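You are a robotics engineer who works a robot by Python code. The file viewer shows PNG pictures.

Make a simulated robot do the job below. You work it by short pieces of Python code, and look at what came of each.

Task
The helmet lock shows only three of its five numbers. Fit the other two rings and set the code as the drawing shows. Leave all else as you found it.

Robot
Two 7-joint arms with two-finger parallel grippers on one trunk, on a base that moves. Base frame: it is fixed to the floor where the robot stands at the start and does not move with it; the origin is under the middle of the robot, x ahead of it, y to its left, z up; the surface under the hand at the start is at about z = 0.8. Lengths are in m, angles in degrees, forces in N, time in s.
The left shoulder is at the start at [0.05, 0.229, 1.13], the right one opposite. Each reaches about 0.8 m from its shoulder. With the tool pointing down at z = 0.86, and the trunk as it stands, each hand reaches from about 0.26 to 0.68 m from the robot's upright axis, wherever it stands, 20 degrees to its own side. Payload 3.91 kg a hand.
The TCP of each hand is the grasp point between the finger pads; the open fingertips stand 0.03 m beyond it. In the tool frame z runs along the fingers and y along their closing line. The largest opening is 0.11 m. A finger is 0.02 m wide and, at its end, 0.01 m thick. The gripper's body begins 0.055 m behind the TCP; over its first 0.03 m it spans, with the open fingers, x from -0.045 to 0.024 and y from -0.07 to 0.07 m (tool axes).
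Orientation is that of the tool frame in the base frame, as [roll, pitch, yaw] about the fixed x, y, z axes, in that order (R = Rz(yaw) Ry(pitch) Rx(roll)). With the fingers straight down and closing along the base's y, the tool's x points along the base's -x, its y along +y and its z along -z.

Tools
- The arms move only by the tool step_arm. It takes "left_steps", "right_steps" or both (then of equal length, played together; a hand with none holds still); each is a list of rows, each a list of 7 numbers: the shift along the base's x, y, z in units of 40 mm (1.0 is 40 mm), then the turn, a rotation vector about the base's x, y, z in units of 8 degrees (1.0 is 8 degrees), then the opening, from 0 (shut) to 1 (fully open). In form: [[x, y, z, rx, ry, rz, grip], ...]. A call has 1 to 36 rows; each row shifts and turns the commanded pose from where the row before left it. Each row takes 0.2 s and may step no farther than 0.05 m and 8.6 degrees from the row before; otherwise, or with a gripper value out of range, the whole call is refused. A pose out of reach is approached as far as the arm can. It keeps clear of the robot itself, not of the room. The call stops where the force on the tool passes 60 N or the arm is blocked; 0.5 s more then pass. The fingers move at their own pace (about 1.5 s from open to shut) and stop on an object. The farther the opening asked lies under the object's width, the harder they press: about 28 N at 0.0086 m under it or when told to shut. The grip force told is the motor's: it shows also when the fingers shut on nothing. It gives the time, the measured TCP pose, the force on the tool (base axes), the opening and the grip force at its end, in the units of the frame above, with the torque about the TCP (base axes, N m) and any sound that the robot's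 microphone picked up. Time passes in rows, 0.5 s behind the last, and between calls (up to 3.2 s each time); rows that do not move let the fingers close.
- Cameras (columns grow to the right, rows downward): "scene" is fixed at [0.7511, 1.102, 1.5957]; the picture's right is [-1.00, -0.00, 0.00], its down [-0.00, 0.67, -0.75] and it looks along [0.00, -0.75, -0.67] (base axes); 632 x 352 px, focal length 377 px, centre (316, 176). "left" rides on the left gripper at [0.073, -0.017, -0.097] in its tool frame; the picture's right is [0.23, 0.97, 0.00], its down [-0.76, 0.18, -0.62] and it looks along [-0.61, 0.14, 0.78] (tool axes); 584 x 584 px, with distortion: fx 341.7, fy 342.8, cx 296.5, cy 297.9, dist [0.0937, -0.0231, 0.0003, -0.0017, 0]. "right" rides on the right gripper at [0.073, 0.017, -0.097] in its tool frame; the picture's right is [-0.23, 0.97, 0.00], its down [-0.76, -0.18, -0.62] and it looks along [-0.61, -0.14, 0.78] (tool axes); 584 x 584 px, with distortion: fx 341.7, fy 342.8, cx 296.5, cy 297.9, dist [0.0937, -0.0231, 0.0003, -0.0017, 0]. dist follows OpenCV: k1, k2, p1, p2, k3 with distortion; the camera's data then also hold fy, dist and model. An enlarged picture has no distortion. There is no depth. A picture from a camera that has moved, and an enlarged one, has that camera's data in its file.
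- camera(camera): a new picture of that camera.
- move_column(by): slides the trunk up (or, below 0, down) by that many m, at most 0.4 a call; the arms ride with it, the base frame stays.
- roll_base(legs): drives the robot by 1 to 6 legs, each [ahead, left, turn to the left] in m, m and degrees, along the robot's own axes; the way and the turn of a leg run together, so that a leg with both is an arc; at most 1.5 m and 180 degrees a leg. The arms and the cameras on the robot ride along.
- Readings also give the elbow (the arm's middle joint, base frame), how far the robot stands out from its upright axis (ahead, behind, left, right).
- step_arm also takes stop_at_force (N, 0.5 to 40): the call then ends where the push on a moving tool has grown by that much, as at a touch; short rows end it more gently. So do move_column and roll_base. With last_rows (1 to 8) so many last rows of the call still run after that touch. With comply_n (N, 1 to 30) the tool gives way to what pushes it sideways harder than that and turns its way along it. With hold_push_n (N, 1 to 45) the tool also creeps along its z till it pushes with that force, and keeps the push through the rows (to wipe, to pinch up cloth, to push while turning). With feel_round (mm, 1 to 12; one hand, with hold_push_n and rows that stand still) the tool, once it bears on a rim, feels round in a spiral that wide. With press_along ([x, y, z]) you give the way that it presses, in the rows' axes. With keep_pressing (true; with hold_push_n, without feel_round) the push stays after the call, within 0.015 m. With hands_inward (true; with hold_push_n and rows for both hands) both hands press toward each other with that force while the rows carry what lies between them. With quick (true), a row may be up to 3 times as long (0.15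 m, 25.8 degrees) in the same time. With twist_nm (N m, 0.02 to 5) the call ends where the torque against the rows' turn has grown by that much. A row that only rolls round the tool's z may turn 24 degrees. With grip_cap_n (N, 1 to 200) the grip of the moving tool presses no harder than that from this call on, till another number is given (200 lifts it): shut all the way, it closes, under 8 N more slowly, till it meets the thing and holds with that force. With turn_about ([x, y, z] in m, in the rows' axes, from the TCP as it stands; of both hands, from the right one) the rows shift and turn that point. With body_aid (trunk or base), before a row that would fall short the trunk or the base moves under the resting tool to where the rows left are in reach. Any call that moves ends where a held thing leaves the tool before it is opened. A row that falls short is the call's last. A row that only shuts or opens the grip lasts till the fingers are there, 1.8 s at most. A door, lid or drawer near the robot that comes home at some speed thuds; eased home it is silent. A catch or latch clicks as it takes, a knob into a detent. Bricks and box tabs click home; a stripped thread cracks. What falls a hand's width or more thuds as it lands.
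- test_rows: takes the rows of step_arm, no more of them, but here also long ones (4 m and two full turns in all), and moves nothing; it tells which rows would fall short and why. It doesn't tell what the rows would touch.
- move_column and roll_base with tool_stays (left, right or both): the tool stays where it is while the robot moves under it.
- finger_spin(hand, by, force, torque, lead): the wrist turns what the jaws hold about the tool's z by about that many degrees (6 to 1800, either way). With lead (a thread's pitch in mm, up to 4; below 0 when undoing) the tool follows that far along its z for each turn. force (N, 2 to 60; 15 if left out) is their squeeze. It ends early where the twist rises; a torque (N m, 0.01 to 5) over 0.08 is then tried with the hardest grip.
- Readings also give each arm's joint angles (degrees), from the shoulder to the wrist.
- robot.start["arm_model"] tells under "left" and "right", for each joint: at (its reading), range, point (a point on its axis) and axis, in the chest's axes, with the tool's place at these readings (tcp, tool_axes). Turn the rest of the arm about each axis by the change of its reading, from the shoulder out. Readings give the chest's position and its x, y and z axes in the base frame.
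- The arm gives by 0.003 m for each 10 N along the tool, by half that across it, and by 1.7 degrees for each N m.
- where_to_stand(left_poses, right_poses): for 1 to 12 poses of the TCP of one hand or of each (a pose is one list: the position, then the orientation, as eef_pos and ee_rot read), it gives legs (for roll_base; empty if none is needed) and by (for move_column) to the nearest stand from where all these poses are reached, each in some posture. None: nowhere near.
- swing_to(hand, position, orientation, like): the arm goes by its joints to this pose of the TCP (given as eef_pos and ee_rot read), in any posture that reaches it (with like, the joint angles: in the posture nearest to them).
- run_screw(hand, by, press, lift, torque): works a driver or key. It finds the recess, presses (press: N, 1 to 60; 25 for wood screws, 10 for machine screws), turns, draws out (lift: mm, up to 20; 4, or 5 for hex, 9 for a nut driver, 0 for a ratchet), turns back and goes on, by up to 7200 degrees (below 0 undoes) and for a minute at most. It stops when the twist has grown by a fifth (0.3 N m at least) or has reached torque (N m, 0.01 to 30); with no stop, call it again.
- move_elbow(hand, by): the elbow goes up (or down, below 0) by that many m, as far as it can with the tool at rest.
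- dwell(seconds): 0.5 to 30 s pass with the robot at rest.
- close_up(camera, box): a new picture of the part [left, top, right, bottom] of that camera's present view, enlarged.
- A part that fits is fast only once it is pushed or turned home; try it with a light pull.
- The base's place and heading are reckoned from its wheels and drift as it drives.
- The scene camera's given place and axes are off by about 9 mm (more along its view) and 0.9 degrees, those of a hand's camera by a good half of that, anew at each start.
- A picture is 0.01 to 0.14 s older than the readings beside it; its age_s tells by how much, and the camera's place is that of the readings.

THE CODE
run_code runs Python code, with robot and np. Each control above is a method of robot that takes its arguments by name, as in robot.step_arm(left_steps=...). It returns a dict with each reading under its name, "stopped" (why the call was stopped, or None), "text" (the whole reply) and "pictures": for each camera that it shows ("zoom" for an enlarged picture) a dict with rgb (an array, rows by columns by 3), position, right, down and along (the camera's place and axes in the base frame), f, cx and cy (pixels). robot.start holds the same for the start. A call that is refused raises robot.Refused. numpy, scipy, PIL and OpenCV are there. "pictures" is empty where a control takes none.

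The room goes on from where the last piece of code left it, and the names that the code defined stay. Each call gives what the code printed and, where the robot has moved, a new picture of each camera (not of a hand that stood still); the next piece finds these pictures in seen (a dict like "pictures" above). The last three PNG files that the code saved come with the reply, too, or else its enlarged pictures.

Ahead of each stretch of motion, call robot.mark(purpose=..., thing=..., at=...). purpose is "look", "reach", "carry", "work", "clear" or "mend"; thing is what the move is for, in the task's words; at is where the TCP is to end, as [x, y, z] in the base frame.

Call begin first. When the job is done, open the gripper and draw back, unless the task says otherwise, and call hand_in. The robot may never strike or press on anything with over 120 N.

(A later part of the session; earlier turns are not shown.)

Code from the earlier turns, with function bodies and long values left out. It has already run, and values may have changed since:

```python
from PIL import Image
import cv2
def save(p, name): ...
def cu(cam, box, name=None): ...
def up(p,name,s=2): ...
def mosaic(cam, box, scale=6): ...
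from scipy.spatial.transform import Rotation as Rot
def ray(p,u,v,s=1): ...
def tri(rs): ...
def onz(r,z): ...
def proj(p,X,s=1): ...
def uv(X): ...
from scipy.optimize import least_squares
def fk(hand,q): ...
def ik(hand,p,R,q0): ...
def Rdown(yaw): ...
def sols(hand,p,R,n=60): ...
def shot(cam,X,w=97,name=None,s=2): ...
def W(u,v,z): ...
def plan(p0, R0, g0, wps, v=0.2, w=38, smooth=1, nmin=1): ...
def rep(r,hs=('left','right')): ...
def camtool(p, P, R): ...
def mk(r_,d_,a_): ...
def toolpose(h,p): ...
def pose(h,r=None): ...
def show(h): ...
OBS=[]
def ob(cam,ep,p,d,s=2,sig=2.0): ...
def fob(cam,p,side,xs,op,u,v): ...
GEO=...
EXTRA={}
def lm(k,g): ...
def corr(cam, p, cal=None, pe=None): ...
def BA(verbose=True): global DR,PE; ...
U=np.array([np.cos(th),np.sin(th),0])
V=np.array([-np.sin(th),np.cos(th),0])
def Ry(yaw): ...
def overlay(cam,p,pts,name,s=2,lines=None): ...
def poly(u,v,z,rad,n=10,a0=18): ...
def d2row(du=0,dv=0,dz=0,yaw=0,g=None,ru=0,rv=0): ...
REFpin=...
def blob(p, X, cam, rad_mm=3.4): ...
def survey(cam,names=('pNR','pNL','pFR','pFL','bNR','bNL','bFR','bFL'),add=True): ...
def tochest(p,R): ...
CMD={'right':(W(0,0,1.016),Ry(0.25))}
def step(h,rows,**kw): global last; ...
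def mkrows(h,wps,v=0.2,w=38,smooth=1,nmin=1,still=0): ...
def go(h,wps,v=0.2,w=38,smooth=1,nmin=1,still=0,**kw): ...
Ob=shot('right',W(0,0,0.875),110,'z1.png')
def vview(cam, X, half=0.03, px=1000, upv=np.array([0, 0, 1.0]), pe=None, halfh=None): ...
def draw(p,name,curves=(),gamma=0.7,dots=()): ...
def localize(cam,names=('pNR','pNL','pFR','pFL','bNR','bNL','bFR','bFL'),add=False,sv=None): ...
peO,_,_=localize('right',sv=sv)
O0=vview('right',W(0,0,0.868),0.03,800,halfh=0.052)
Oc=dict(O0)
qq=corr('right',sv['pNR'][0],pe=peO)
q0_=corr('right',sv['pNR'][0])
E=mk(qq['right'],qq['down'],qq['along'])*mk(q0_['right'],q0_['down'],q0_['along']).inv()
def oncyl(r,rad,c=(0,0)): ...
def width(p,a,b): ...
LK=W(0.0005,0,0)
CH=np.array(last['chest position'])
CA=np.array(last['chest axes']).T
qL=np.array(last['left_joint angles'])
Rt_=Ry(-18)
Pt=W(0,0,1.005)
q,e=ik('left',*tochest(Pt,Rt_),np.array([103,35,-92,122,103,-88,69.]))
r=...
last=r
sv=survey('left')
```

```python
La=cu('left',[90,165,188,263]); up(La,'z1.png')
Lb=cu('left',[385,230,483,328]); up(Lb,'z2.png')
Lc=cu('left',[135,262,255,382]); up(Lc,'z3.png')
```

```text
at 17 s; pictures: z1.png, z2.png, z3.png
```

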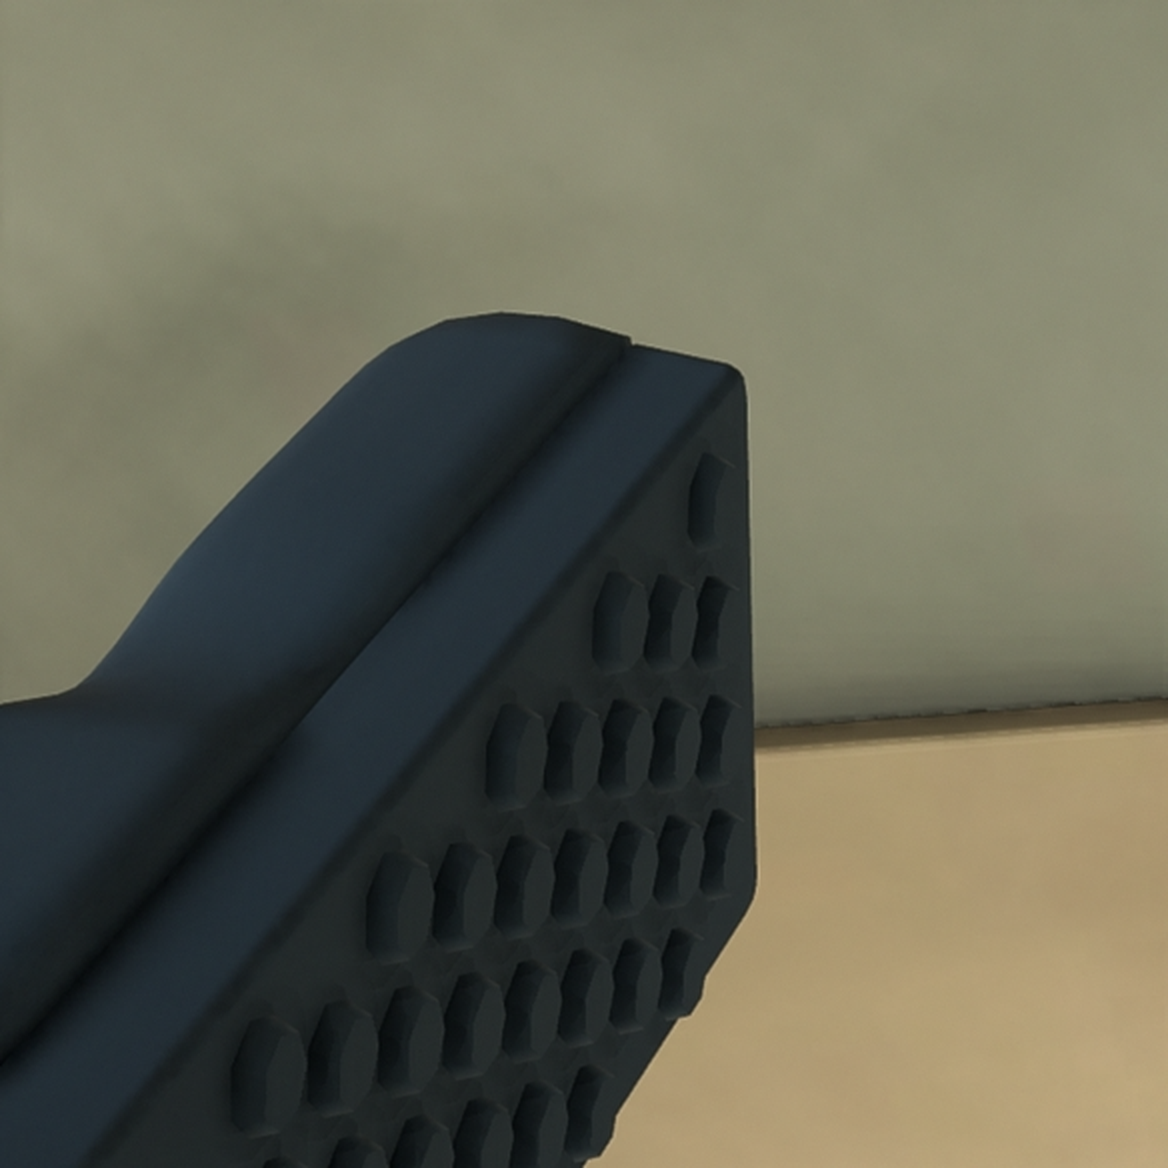

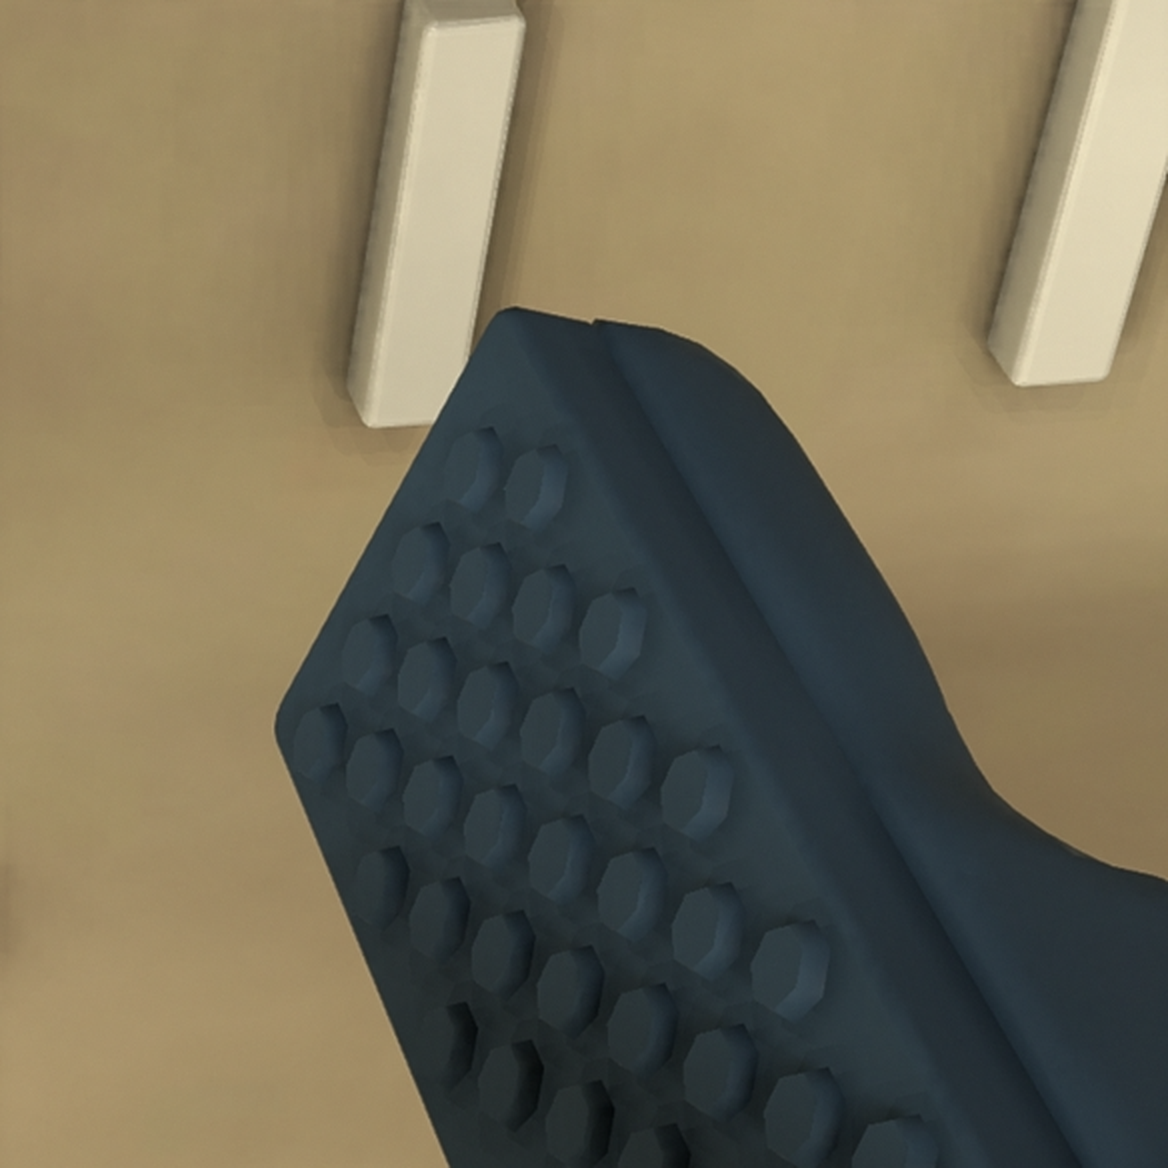

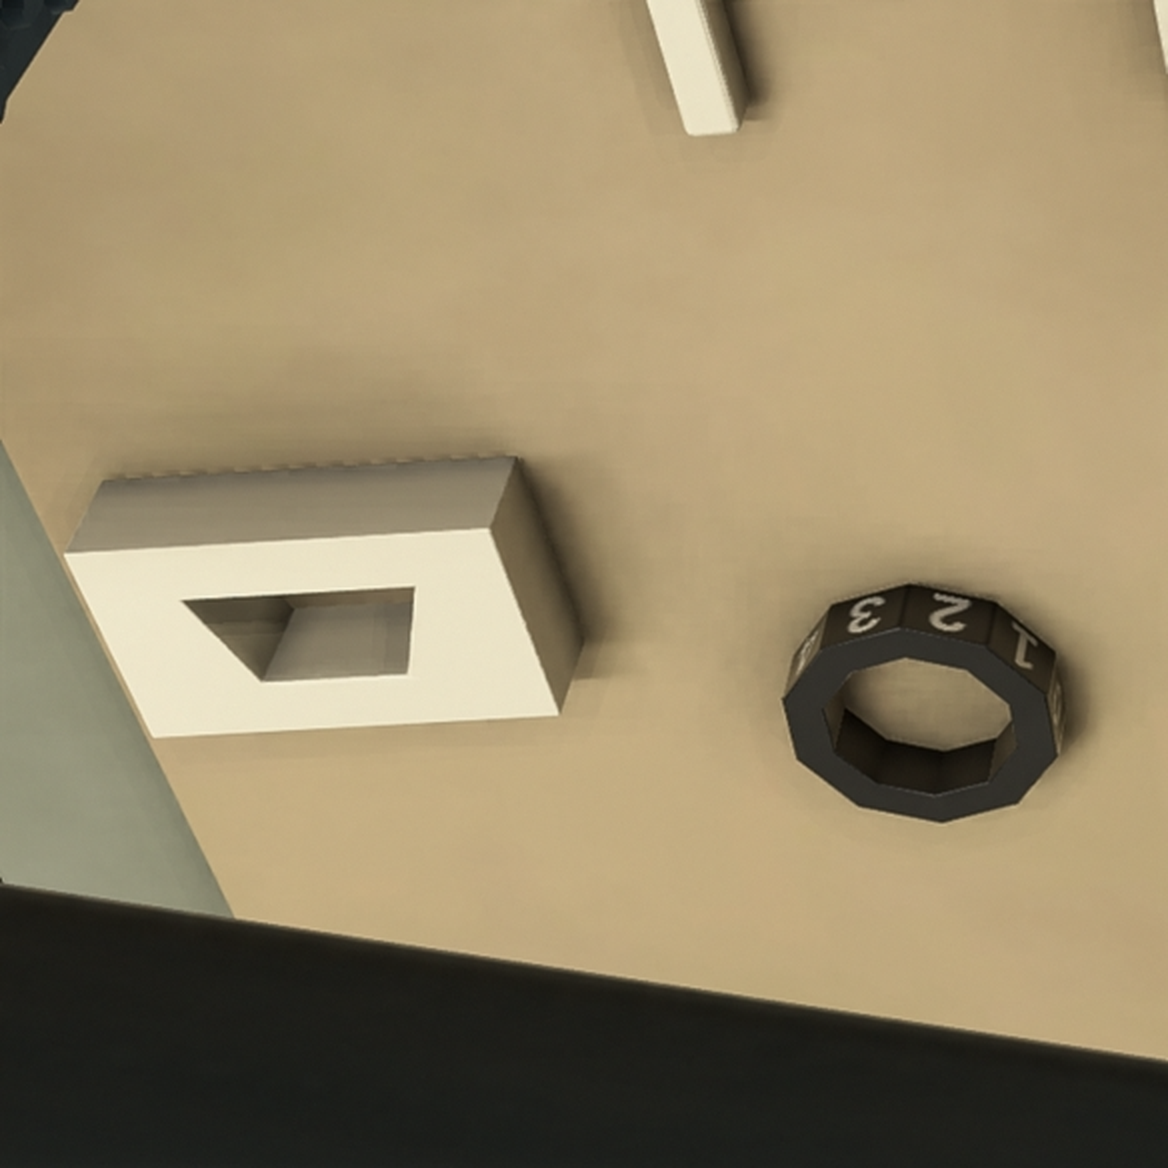

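```python
fob('left',La,-1,1,0.11,745,367); fob('left',La,-1,-1,0.11,757,897); fob('left',Lb,1,1,0.11,506,304); fob('left',Lb,1,-1,0.11,273,724)
ob('left',1,Lc,dict(kNR=(65,553),kNL=(490,528),kFL=(558,714),kFR=(155,737)))
BA()
peL,_,_=localize('left',sv=sv)
def topview(cam,u0,u1,v0,v1,z,mmpx=0.1,pe=None):
    # picture of the plane z from above: u up, v to the left
    X=W((u0+u1)/2,(v0+v1)/2,z); half=max(u1-u0,v1-v0)/2*1.3
    p=vview(cam,X,half,int(2*half*1000/mmpx),pe=pe)
    us=np.arange(u1,u0,-mmpx/1000); vs=np.arange(v1,v0,-mmpx/1000)
    P=LK+us[:,None,None]*U+vs[None,:,None]*V+np.array([0,0,z])
    a=proj(p,P.reshape(-1,3)).reshape(len(us),len(vs),2).astype(np.float32)
    return cv2.remap(p['rgb'],a[...,0],a[...,1],cv2.INTER_CUBIC)
tv=topview('left',0.07,0.25,-0.13,0.19,0.812,0.25,peL)
Image.fromarray(tv).save('z1.png'); print(tv.shape)
```

```text
{'uc': (np.float64(-0.39), np.float64(0.39)), 'vc': (np.float64(-0.37), np.float64(0.29)), 'psi': (np.float64(-0.93), np.float64(1.2)), 'pa': (np.float64(24.05), np.float64(0.05)), 'pb': (np.float64(40.06), np.float64(0.08)), 'pz': (np.float64(804.31), np.float64(0.59)), 'bu': (np.float64(184.73), np.float64(0.36)), 'bv': (np.float64(-0.08), np.float64(0.14)), 'ba': (np.float64(106.97), np.float64(0.26)), 'bb': (np.float64(186.98), np.float64(0.31)), 'bz': (np.float64(805.67), np.float64(0.58)), 'ku': (np.float64(184.81), np.float64(0.37)), 'kv': (np.float64(-159.76), np.float64(0.29)), 'ka': (np.float64(14.93), np.float64(0.09)), 'kb': (np.float64(24.83), np.float64(0.09)), 'kz': (np.float64(818.12), np.float64(0.66)), 'pinz': (np.float64(929.59), np.float64(0.54)), 'fw': (np.float64(9.66), np.float64(0.06)), 'fd': (np.float64(0.83), np.float64(0.15)), 'du': (np.float64(-0.21), np.float64(0.22)), 'dv': (np.float64(0.13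), np.float64(0.17))}
{'right': array([ 4.1, -1. , -1.7, 14.2,  0.6, -8.8]), 'left': array([ 1.3, -0.8,  1.2, -4.6,  0.2, -3. ]), 'scene': array([ 0.5,  5. ,  9.7, -0.4,  8.4, -4.5])} drift [ 1.1109 -0.5673 -4.6322]
left [-248.  101. 1142.] [-0.04  0.2  -0.08  0.55  0.2   0.18]
left [ -74.    7. 1103.] [-0.1   0.57 -0.37 -0.21  0.37 -0.32]
left [  -2.  166. 1142.] [ 0.18 -0.04  0.4  -0.34 -0.54  0.74]
right [-183. -243. 1228.] [ 0.04 -0.19 -0.28 -0.76  0.39 -0.19]
right [ -72. -288. 1009.] [ 0.38  0.27 -0.07  1.02 -0.44  0.73]
right [-108.   16. 1062.] [0.06 0.01 0.21 0.91 0.38 0.5 ]
right [ -74.   16. 1114.] [-0.27 -0.43  0.12 -0.15  0.21 -1.15]
right [ -16. -183. 1226.] [-0.22 -0.35  0.1  -0.85  0.31 -0.44]
('left', 'finger', -1, -1, array([0.4, 3.3]))
  seen left [  -0.17    0.64 1005.48] [ -0.25  -0.17 -18.05] res 0.2 n 5
(720, 1280, 3)
at 17 s; pictures: z1.png
```

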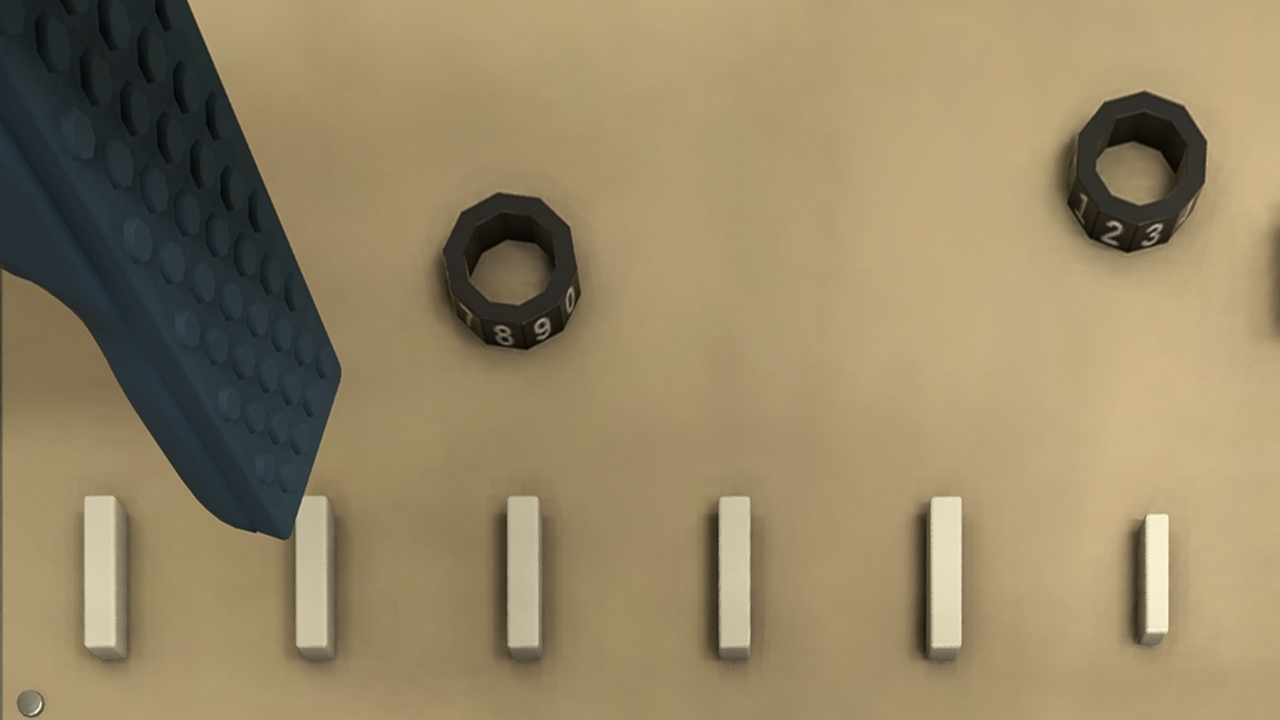

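```python
def G(mm): return mm/110.
AX=np.array([0.0001,-0.0003]) # lock axis in the u,v frame
r=go('left',[(W(0.0002,-0.0008,0.96),Ry(-18),G(44),0.12),(W(0.0002,-0.0008,0.9265),None,G(44),0.07)])
peL,P,R=localize('left',add=True)
def oview(z=0.89,half=0.028,halfh=None,name='z1.png',px=900,curves=(),dots=()):
    pe,_,_=localize('right',('pNR','pNL','pFR','bNR','bFR'))
    p=vview('right',W(0,0,z),half,px,pe=pe,halfh=halfh); draw(p,name,curves,dots=dots); return p
O1=oview()
LV=vview('left',W(0,0,0.9),0.028,900,pe=peL); draw(LV,'z2.png',dots=[poly(*AX,0.9054,0.01682)])
```

```text
t=19.1 left uvz(mm) [  2.3  -1.1 926. ] rot [  0.2  -0.  -18. ] F [-0.3 -0.8 -1. ] M [-0.01  0.01  0.  ] open 0.0439 gf 0.1
  stopped: None ["left joints allow a turn about the tool's z of: [240.0, -100.0]"]
  cmd [  0.2  -0.8 926.5] [  0.  -0. -18.]
  pNR [4.8 9.8] 1.05;  pNL [-0.2 10.2] 1.06;  pFR [3.7 4.9] 0.99;  pFL [-0.1  6.4] 0.99;  bNL [-4.5  3.5] 1.08;
  seen left [  0.94  -0.37 926.21] [  0.17  -0.07 -18.04] res 0.9 n 5
  pNR [-0.7 -3. ] 1.08;  pNL [-1.3 -1.9] 1.12;  pFR [-1. -2.] 1.0;  bNR [-3.4 -2.1] 0.94;  bFR [-3.9 -0.6] 1.0;
  seen right [  -1.16 -210.17  945.07] [ 24.81 -14.68  42.16] res 0.5 n 5
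at 19 s; pictures: scene, left, z1.png, z2.png
```

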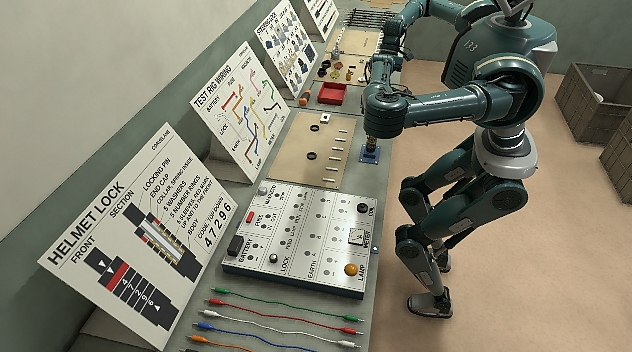

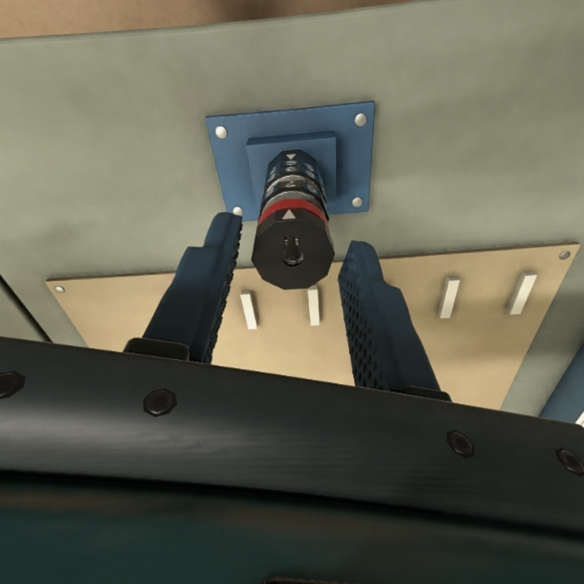

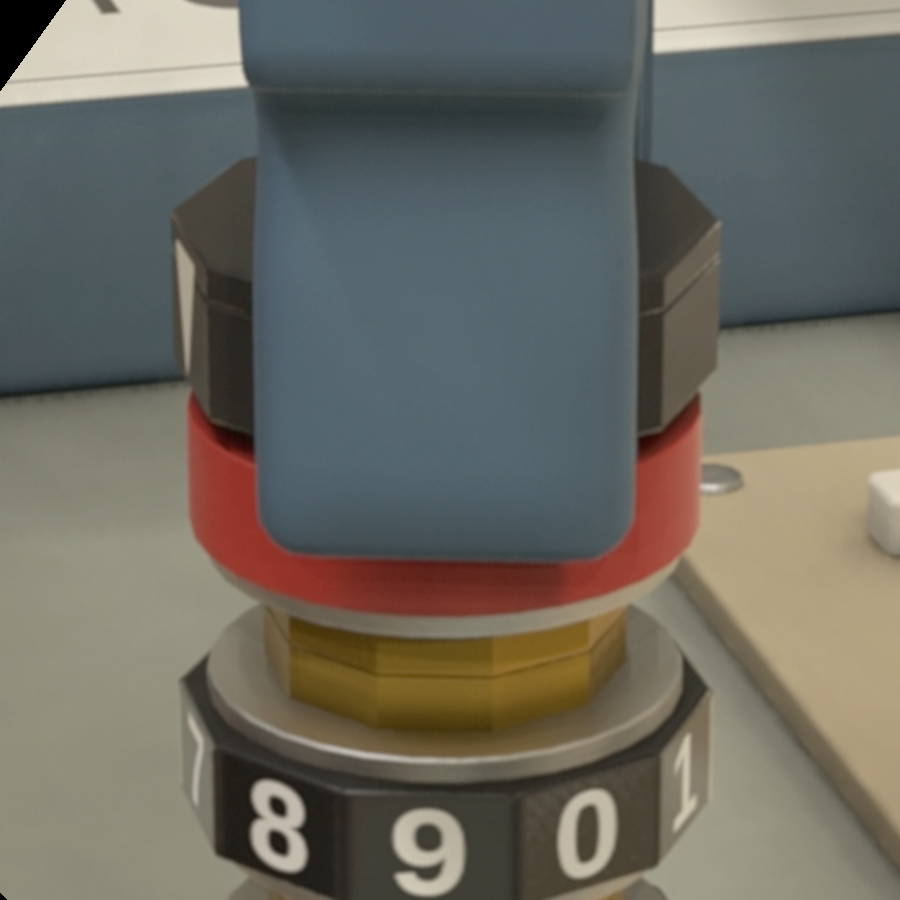

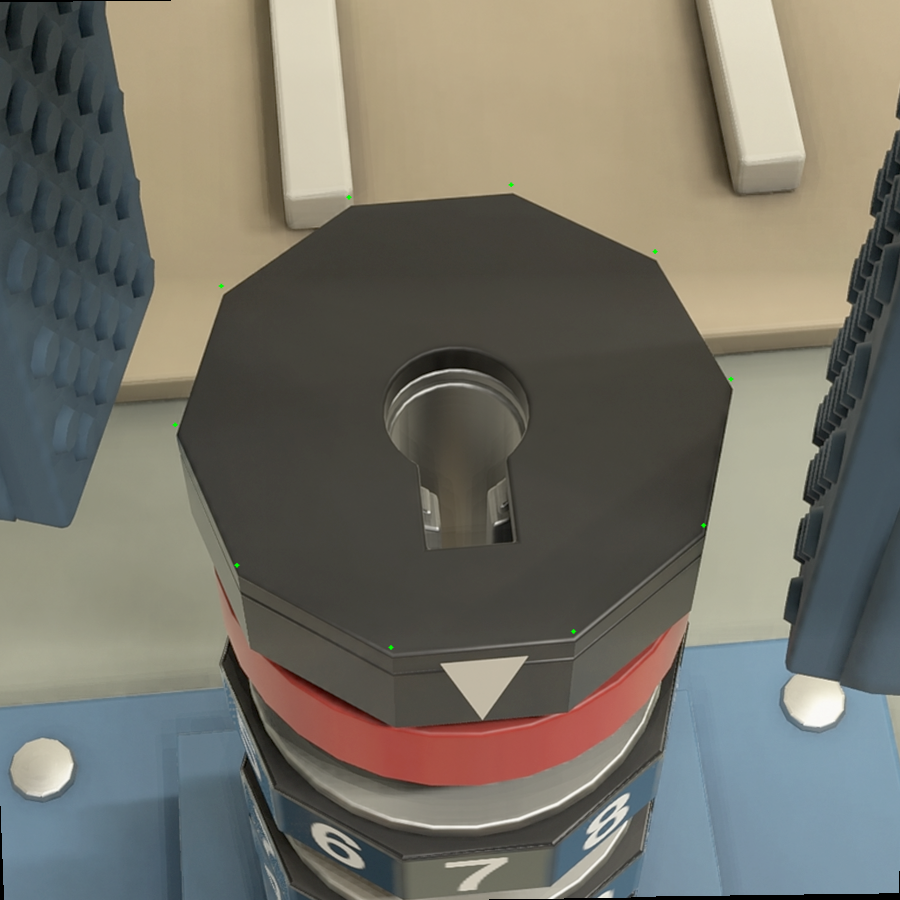

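```python
OBS[:]=[o for o in OBS if not (o[0]=='left' and o[3]=='pFR' and abs(o[2]['position'][2]-1.0237)<0.003)]
def vob(cam,vp,pe,d,sig=0.8,base=None):
    base=base or robot.camera(camera=cam)['pictures'][cam]; q=corr(cam,base,pe=pe)
    syn={k:base[k] for k in ('position','right','down','along')}; syn.update(f=2050.,cx=0.,cy=0.)
    for k,a in d.items():
        o,dd=ray(vp,*a); ob(cam,1,syn,{k:(2050*(dd@q['right'])/(dd@q['along']),2050*(dd@q['down'])/(dd@q['along']))},1,sig)
GEO.update(capz=0.9054,capr=0.0168)
for i in range(10):
    EXTRA[f'c{i}']=(lambda i:(lambda g:(g['du']+g['capr']*np.cos(np.radians(18+36*i)),g['dv']+g['capr']*np.sin(np.radians(18+36*i)),g['capz'])))(i)
vob('left',LV,peL,dict(c0=(352,207),c1=(224,295),c2=(177,435),c3=(240,574),c4=(393,656),c5=(574,640),c6=(705,533),c7=(732,388),c8=(656,261),c9=(513,194)),1.5)
ob('right',1,REFpin['out']['z2'],dict(c4=(550,211),c3=(741,292),c2=(841,472),c1=(816,668),c0=(681,809),c8=(316,774),c7=(207,610),c6=(215,413),c5=(346,257)),sig=3)
ob('right',1,Ob,dict(c4=(975,822),c5=(905,787),c6=(781,826),c7=(641,922),c8=(574,1019),c9=(568,1089)),sig=3)
_lm=lm
BA()
```

```text
{'uc': (np.float64(-0.02), np.float64(0.37)), 'vc': (np.float64(-0.27), np.float64(0.25)), 'psi': (np.float64(-0.98), np.float64(1.15)), 'pa': (np.float64(24.04), np.float64(0.05)), 'pb': (np.float64(40.03), np.float64(0.07)), 'pz': (np.float64(804.26), np.float64(0.54)), 'bu': (np.float64(184.83), np.float64(0.35)), 'bv': (np.float64(-0.07), np.float64(0.13)), 'ba': (np.float64(107.01), np.float64(0.25)), 'bb': (np.float64(187.0), np.float64(0.29)), 'bz': (np.float64(805.49), np.float64(0.54)), 'ku': (np.float64(184.88), np.float64(0.35)), 'kv': (np.float64(-159.78), np.float64(0.28)), 'ka': (np.float64(14.94), np.float64(0.09)), 'kb': (np.float64(24.83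), np.float64(0.09)), 'kz': (np.float64(818.0), np.float64(0.61)), 'pinz': (np.float64(929.3), np.float64(0.5)), 'fw': (np.float64(9.66), np.float64(0.06)), 'fd': (np.float64(0.8), np.float64(0.15)), 'du': (np.float64(0.01), np.float64(0.14)), 'dv': (np.float64(-0.0), np.float64(0.1)), 'capz': (np.float64(904.56), np.float64(0.49)), 'capr': (np.float64(16.78), np.float64(0.05))}
{'right': array([ 4. , -1.1, -1.5, 13.6,  1.1, -8.3]), 'left': array([ 1.3, -1. ,  1.2, -5.9,  0.1, -3. ]), 'scene': array([-0.8,  5.2,  9.5, -0.4,  9.2, -4.4])} drift [ 0.9107 -0.2988 -5.252 ]
left [-248.  101. 1142.] [-0.05  0.29 -0.21  0.82  0.51  0.33]
left [ -74.    7. 1103.] [ 0.08  0.57 -0.59  0.11  0.32 -0.27]
left [ -72.    6. 1023.] [-0.76  0.22  0.42 -0.49 -0.24 -0.57]
left [  -2.  166. 1142.] [ 0.26 -0.05  0.38 -0.36 -0.45  0.86]
right [-183. -243. 1228.] [ 0.05 -0.28 -0.42 -0.29  0.8  -0.33]
right [ -72. -288. 1009.] [0.64 0.14 0.06 0.38 0.19 0.58]
right [-108.   16. 1062.] [ 0.36 -0.04  0.24  0.88  0.89  0.66]
right [ -74.   16. 1114.] [-0.46 -0.43 -0.06 -0.47 -1.53 -1.02]
right [ -16. -183. 1226.] [-0.19 -0.4   0.16 -0.93  0.22 -0.5 ]
('right', 1, 'c4', array([ -5.5, -10.7]))
('right', 1, 'c5', array([4.7, 6.4]))
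('right', 1, 'c6', array([ 6.3, 11.7]))
('right', 1, 'c7', array([13.7,  3.8]))
('right', 1, 'c8', array([-6.1,  0.3]))
('right', 1, 'c9', array([-10.3,  -8. ]))
('left', 'finger', -1, -1, array([0.5, 3.4]))
at 19 s; pictures: none, as the robot has not moved
```

```python
OBS[:]=[o for o in OBS if not (o[0]=='right' and o[3][0]=='c' and o[2]['position'][2]<1.02)]
peO,_,_=localize('right',('pNR','pNL','pFR','bNR','bFR'))
O1=vview('right',W(0,0,0.89),0.028,900,pe=peO); draw(O1,'z1.png',dots=[poly(0,-0.00027,z,0.01682) for z in (0.9046,0.8947,0.8734)])
peL,P,R=localize('left',('pNR','pNL','pFL','bNR','bNL'))
LK=W(GEO['uc'],GEO['vc'],0); GEO.update(uc=0,vc=0)
e=uv(P)*1000; print(e)
r=step('left',[d2row(-e[0],-e[1],-0.3,g=G(36)),d2row(g=0),d2row(g=0),d2row(g=0),d2row(g=0)])
peL,P,R=localize('left',('pNR','pNL','pFL','bNR','bNL'))
```

```text
pNR [ 1.3 -4.1] 1.08;  pNL [ 0.9 -2.4] 1.11;  pFR [ 0.6 -2.8] 1.01;  bNR [-1.3 -3.5] 0.94;  bFR [-2.5 -1.1] 0.99;
  seen right [  -0.88 -210.27  945.1 ] [ 24.79 -14.66  42.16] res 0.6 n 5
  pNR [2.9 7.3] 1.05;  pNL [-0.8  7.5] 1.06;  pFL [-0.4  4.5] 0.99;  bNL [-3.7  2.6] 1.09;
  seen left [  1.24  -0.33 925.98] [  0.19  -0.05 -18.03] res 0.1 n 4
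[  1.2675  -0.0547 925.9797]
t=20.4 left uvz(mm) [ -0.2  -0.6 925.8] rot [  0.2  -0.1 -18. ] F [1.  1.1 0.5] M [ 0.03 -0.05  0.01] open 0.0313 gf 28.1
  stopped: None ["left joints allow a turn about the tool's z of: [240.0, -100.0]"]
  cmd [ -1.04  -0.47 926.2 ] [  0.  -0. -18.]
  pNR [-9.   0.9] 1.05;  pNL [-5.1 -0. ] 1.06;  pFL [-4.4  1.8] 0.98;  bNR [-9.2  4. ] 1.03;  bNL [-1.3  0.7] 1.09;
  seen left [ -0.33  -0.08 926.23] [  0.18  -0.05 -18.04] res 0.4 n 5
at 20 s; pictures: scene, left, z1.png
```

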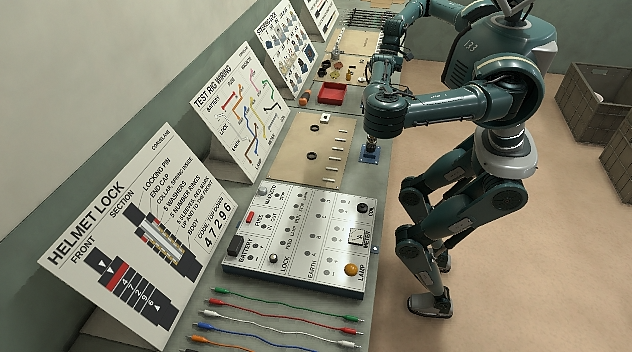

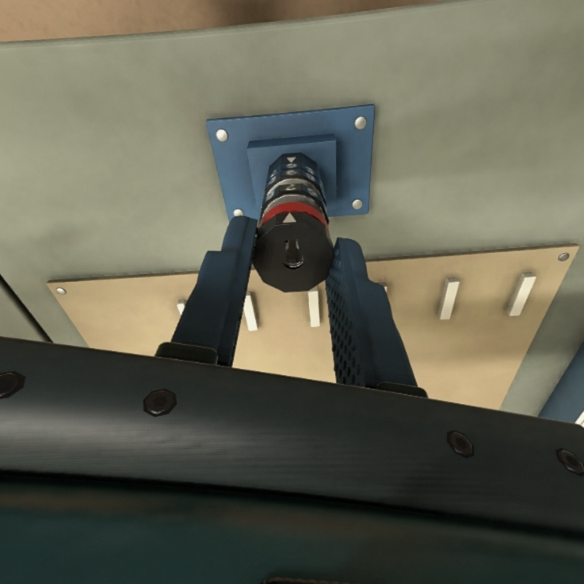

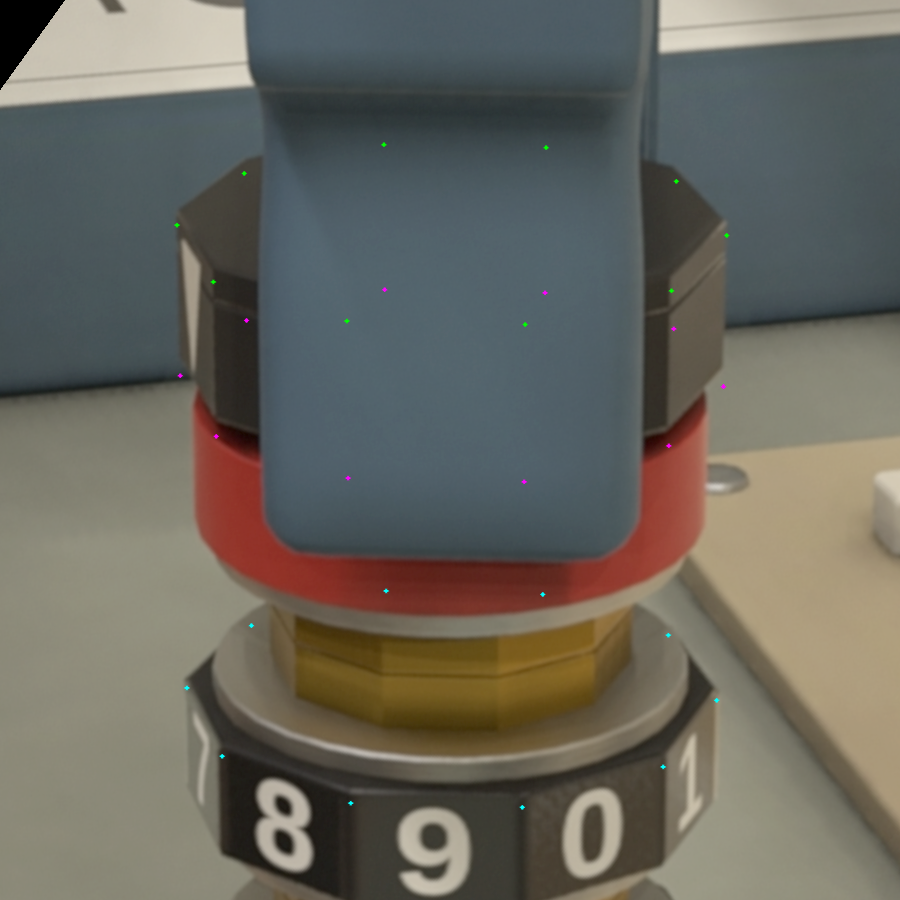

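```python
def lview(z=0.9,name='z2.png',half=0.028,px=900,names=('pNR','pNL','pFR','pFL','bNR','bNL'),X=None,curves=(),dots=()):
    pe,P,R=localize('left',names)
    p=vview('left',W(0,0,z) if X is None else X,half,px,pe=pe); draw(p,name,curves,dots=dots); p['P']=P; p['R']=R; return p
REFcap=dict(L=lview(names=('pNR','pNL','pFL','bNR','bNL')),O=oview(name='z3.png'),cmd=CMD['left'])
robot.mark(purpose='work',thing='end cap',at=list(W(0,0,0.945)))
r=step('left',[d2row(dz=1.5,g=0)]*4,stop_at_force=8)
O1=oview(0.875,0.03,0.055,px=600)
```

```text
pNR [-9.   0.8] 1.05;  pNL [-5.1 -0. ] 1.06;  pFL [-4.5  1.7] 0.98;  bNR [-9.3  4. ] 1.04;  bNL [-1.2  0.7] 1.09;
  seen left [ -0.32  -0.08 926.23] [  0.18  -0.05 -18.04] res 0.4 n 5
  pNR [ 1.2 -3.9] 1.08;  pNL [ 0.8 -2.1] 1.11;  pFR [ 0.6 -2.6] 1.0;  bNR [-1.4 -3.3] 0.94;  bFR [-2.9 -0.8] 0.99;
  seen right [  -0.84 -209.99  945.07] [ 24.79 -14.66  42.17] res 0.6 n 5
t=21.7 left uvz(mm) [ -2.   -1.1 930.8] rot [  0.2  -0.  -18. ] F [ 1.2  0.2 -1.4] M [-0.02 -0.1   0.01] open 0.0313 gf 27.9
  stopped: None ["left joints allow a turn about the tool's z of: [240.0, -100.0]"]
  cmd [ -1.04  -0.47 932.2 ] [  0.  -0. -18.]
  pNR [-0.1 -6. ] 1.08;  pNL [-0.5 -4.2] 1.12;  pFR [-0.5 -5. ] 0.99;  bNR [-2.  -6.7] 0.94;  bFR [-3.1 -4.8] 0.99;
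  seen right [  -1.16 -210.    944.99] [ 24.76 -14.64  42.16] res 0.4 n 5
at 22 s; pictures: scene, left, z2.png, z3.png, z1.png
```

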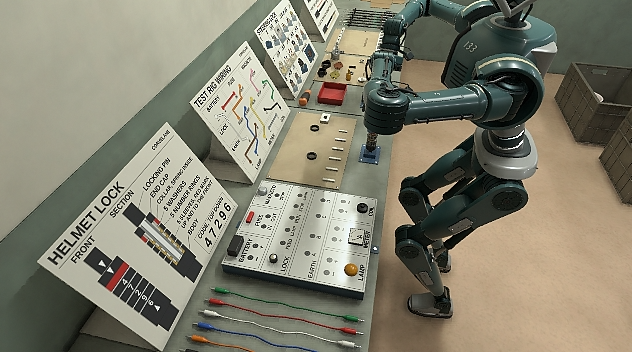

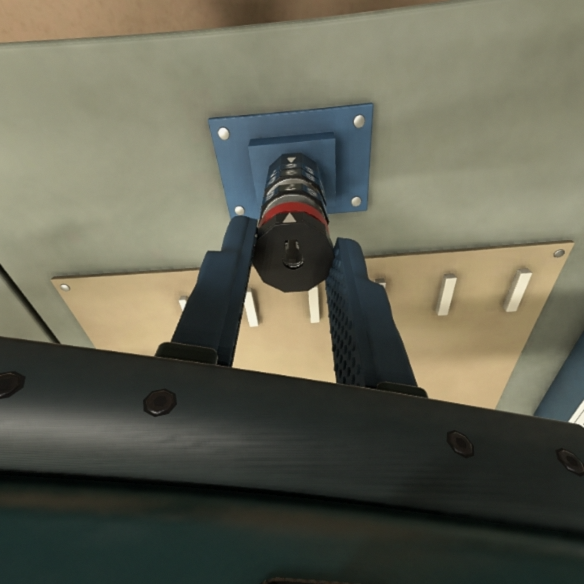

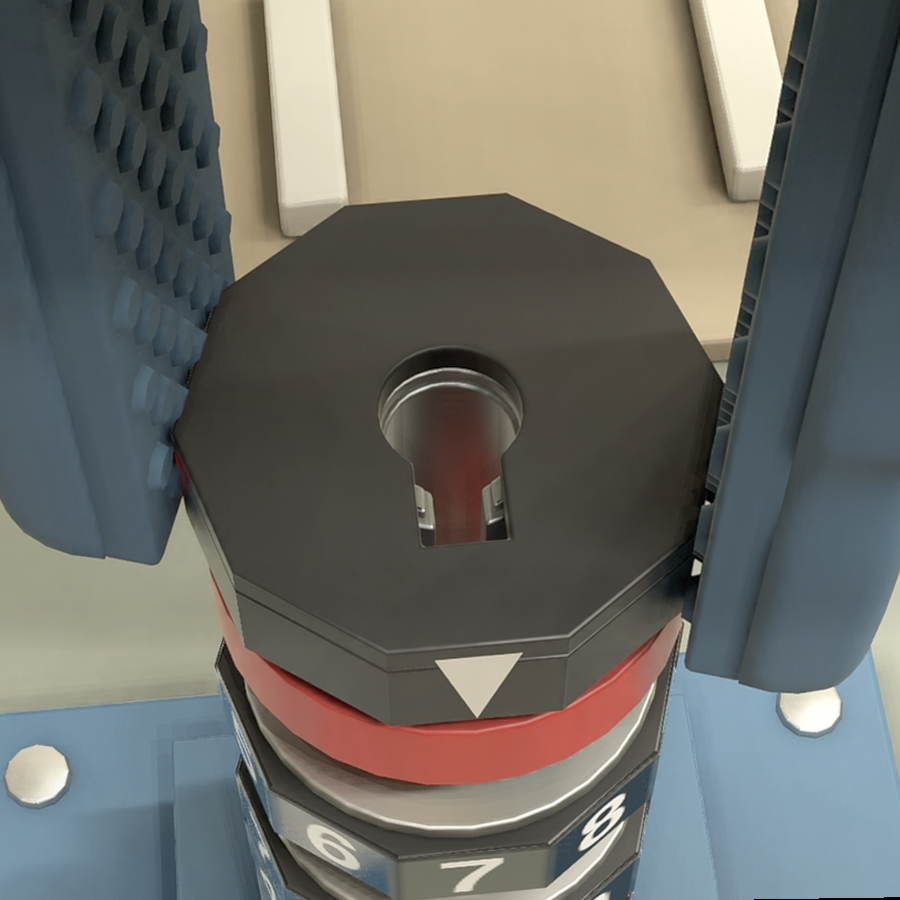

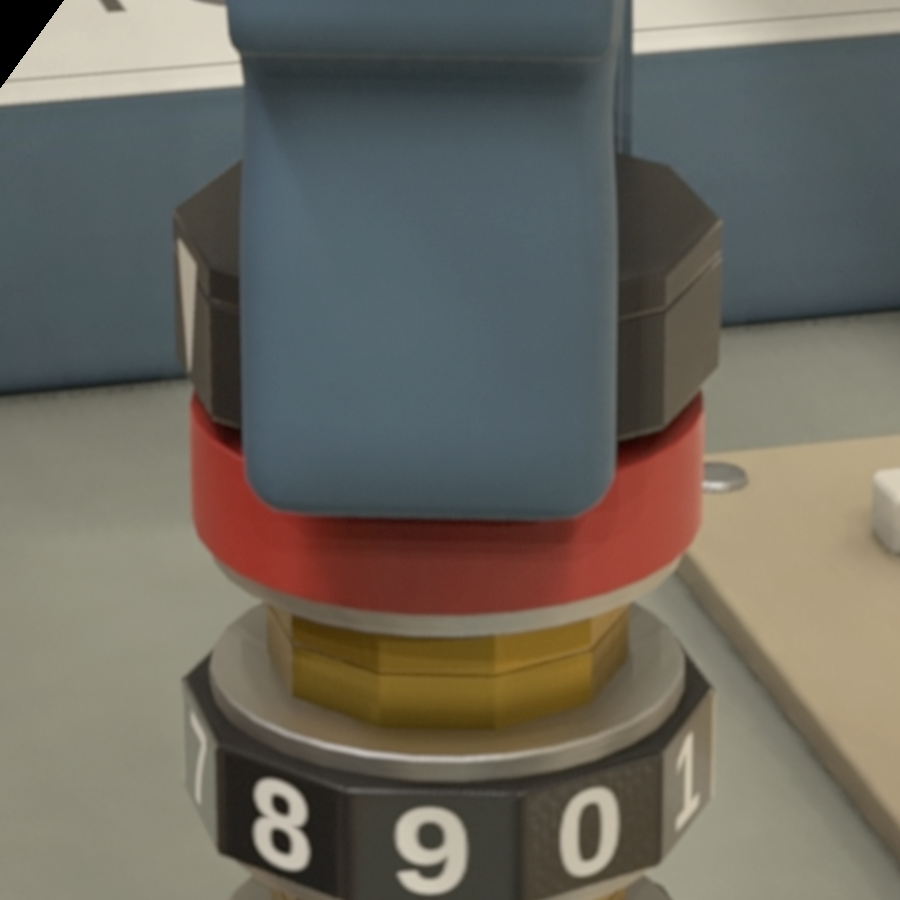

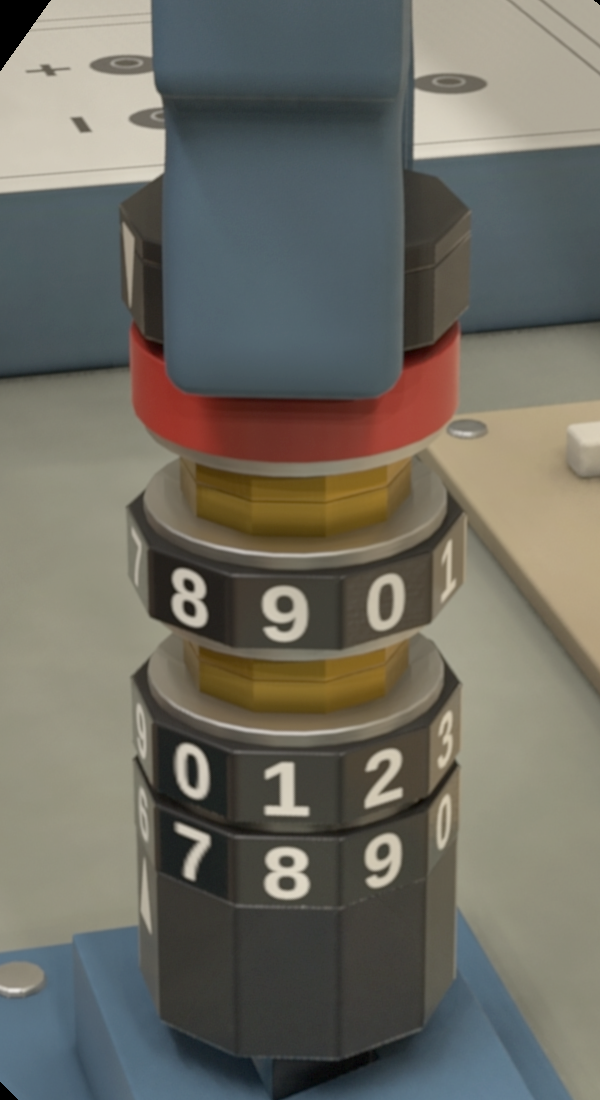

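```python
robot.mark(purpose='work',thing='end cap',at=list(W(0,0,0.926)))
r=step('left',[d2row(dz=-2,g=0)]*3+[d2row(g=0)]*2,stop_at_force=6)
r=step('left',[d2row(yaw=3,g=0)]*8,twist_nm=0.25)
print(r['text'])
O1=oview(0.87,0.03,0.055,px=600)
LV=lview(names=('pNR','pNL','pFL','bNR','bNL'))
```

```text
t=22.9 left uvz(mm) [ -0.5  -0.2 926.4] rot [  0.2  -0.  -18. ] F [-0.1 -0.2 -1.1] M [-0.03 -0.03 -0.03] open 0.0313 gf 27.5
  stopped: None ["left joints allow a turn about the tool's z of: [240.0, -100.0]"]
  cmd [ -1.04  -0.47 926.2 ] [  0.  -0. -18.]
t=23.9 left uvz(mm) [ -0.7  -0.2 926.7] rot [  0.4  -0.2 -14.8] F [ 0.3  0.2 -1.7] M [ 0.04  0.04 -0.04] open 0.0313 gf 27.8
  stopped: stopped in row 3 (left hand): the torque grew by the amount asked; the commanded pose is now the measured one ["left joints allow a turn about the tool's z of: [240.0, -90.0]", 'stopped in row 3 (left hand): the torque grew by the amount asked; the commanded pose is now the measured one']
  cmd [ -1.14  -0.24 926.46] [  0.3   -0.13 -14.92]
clock: 23.9
left_eef_pos: [0.5613, 0.1108, 0.9267]
left_ee_rot: [179.6, 0.1, 152.9]
left_force: [0.3, 0.1, -1.7]
left_moment: [0.05, 0.03, -0.04]
left_opening: 0.0313
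left_gripper_force: 27.8
left_joint angles: [94.1, 35.6, -97.1, 123.9, 89.9, -84.5, 73.8]
left_elbow: [0.5969, 0.4047, 1.145]
right_eef_pos: [0.5163, -0.0947, 0.9441]
right_ee_rot: [161.8, 21.8, -152.8]
right_force: [-0.5, -0.5, 0.3]
right_moment: [-0.02, -0.01, 0.0]
right_opening: 0.0166
right_gripper_force: 28.0
right_joint angles: [85.8, 58.7, -89.4, 132.2, -89.2, 61.4, -151.2]
right_elbow: [0.3201, -0.4297, 1.1167]
left joints allow a turn about the tool's z of: [240.0, -90.0]
trunk travel left (down, up): [-0.35, 0.153]
robot x, y, heading: [0.2054, 0.0945, -12.8]
stands out: [0.398, 0.295, 0.454, 0.542]
chest position: [0.2049, 0.0926, 1.1298]
chest axes: [[0.975, -0.2224, -0.0002], [0.2224, 0.975, 0.0], [0.0002, 0.0, 1.0]]
stopped in row 3 (left hand): the torque grew by the amount asked; the commanded pose is now the measured one
  pNR [ 0.7 -4.2] 1.08;  pNL [ 0.5 -2.5] 1.1;  pFR [ 0.2 -2.9] 1.0;  bNR [-1.8 -3.4] 0.94;  bFR [-2.8 -1.3] 1.0;
  seen right [  -0.84 -209.95  945.  ] [ 24.79 -14.65  42.15] res 0.6 n 5
  pNR [ -4.5 -14. ] 1.05;  pNL [ -1.8 -14.5] 1.05;  pFL [ -1.5 -11.3] 0.98;  bNR [-4.6 -8.6] 1.05;  bNL [  1.5 -10.4] 1.08;
  seen left [ -0.4   -0.06 926.46] [  0.31  -0.17 -14.95] res 0.2 n 5
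at 24 s; pictures: scene, left, z1.png, z2.png
```

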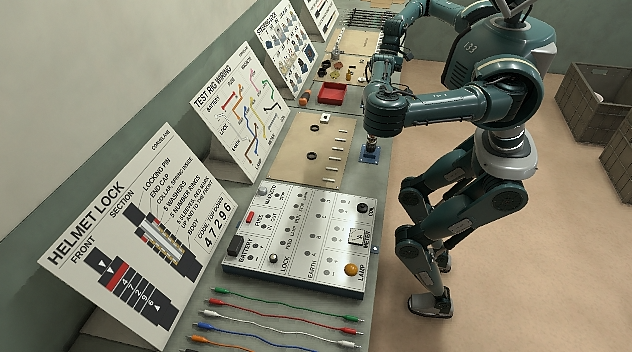

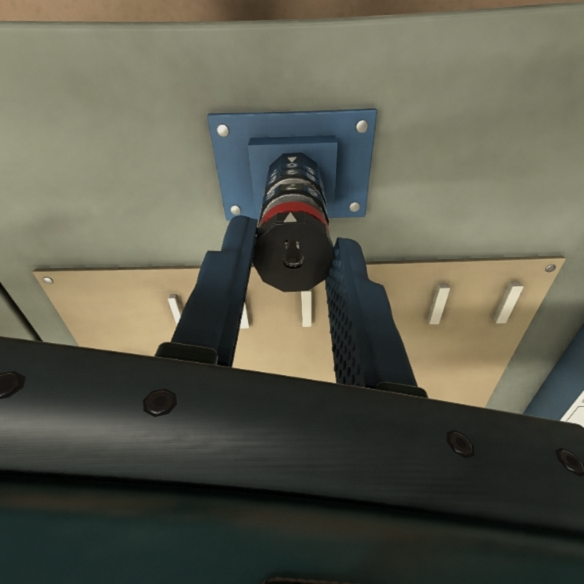

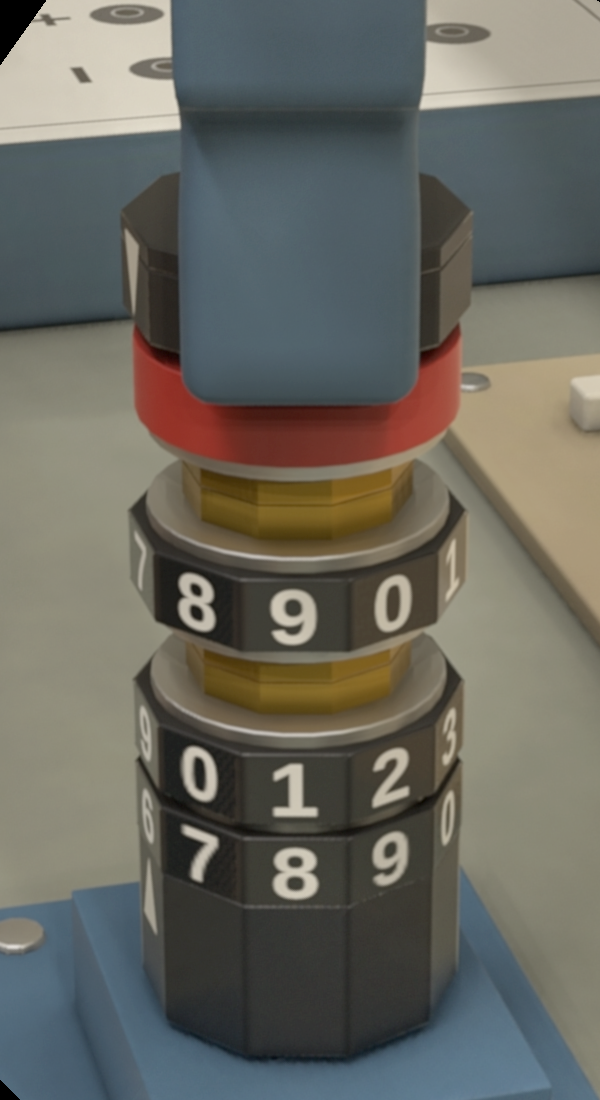

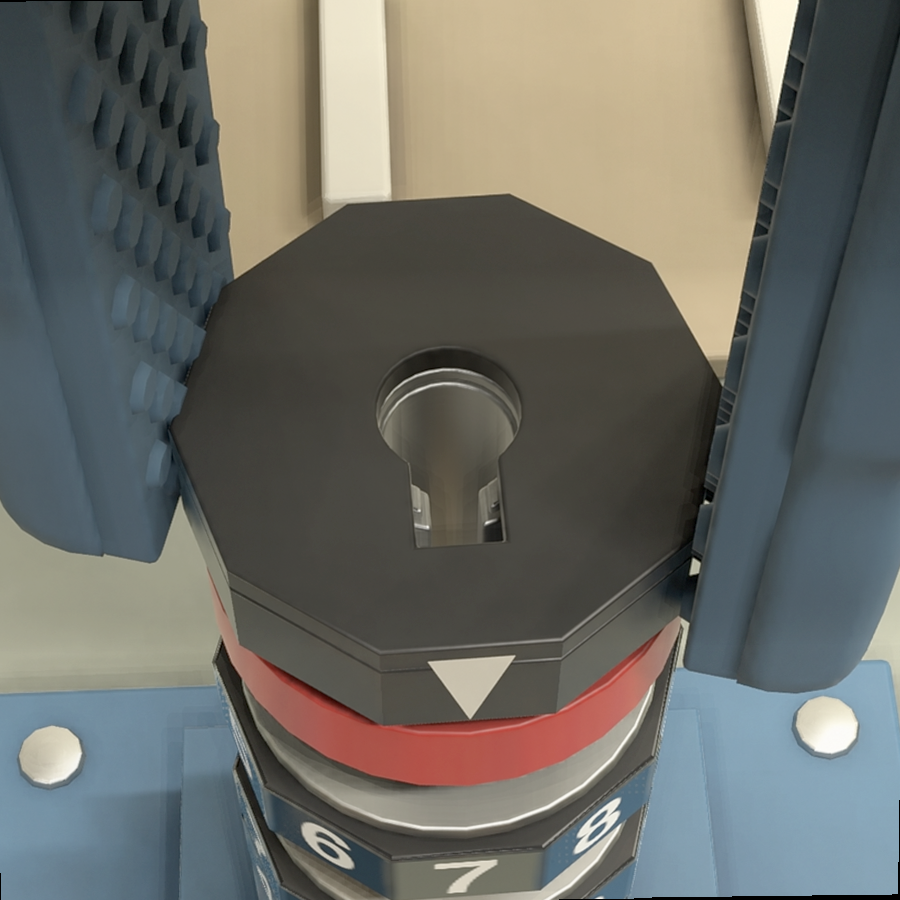

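```python
pe,P,R=localize('left',('pNR','pNL','pFL','bNR','bNL'))
p=vview('left',W(-0.002,0,0.903),0.009,1000,pe=pe); draw(p,'z1.png',gamma=0.55)
z=REFpin['out']['z2']; im=Image.fromarray((255*(z['rgb'][160:330,190:330]/255.)**0.55).astype(np.uint8)).rotate(180).resize((840,1020),Image.BICUBIC); im.save('z2.png')
z=REFcap['L']; im=Image.fromarray((255*(z['rgb'][330:570,340:570]/255.)**0.55).astype(np.uint8)).resize((920,960),Image.BICUBIC); im.save('z3.png')
```

```text
pNR [ -4.4 -14. ] 1.05;  pNL [ -1.8 -14.5] 1.05;  pFL [ -1.5 -11.3] 0.98;  bNR [-4.7 -8.6] 1.06;  bNL [  1.9 -10.4] 1.09;
  seen left [ -0.39  -0.06 926.42] [  0.3   -0.17 -14.95] res 0.3 n 5
at 24 s; pictures: z1.png, z2.png, z3.png
```

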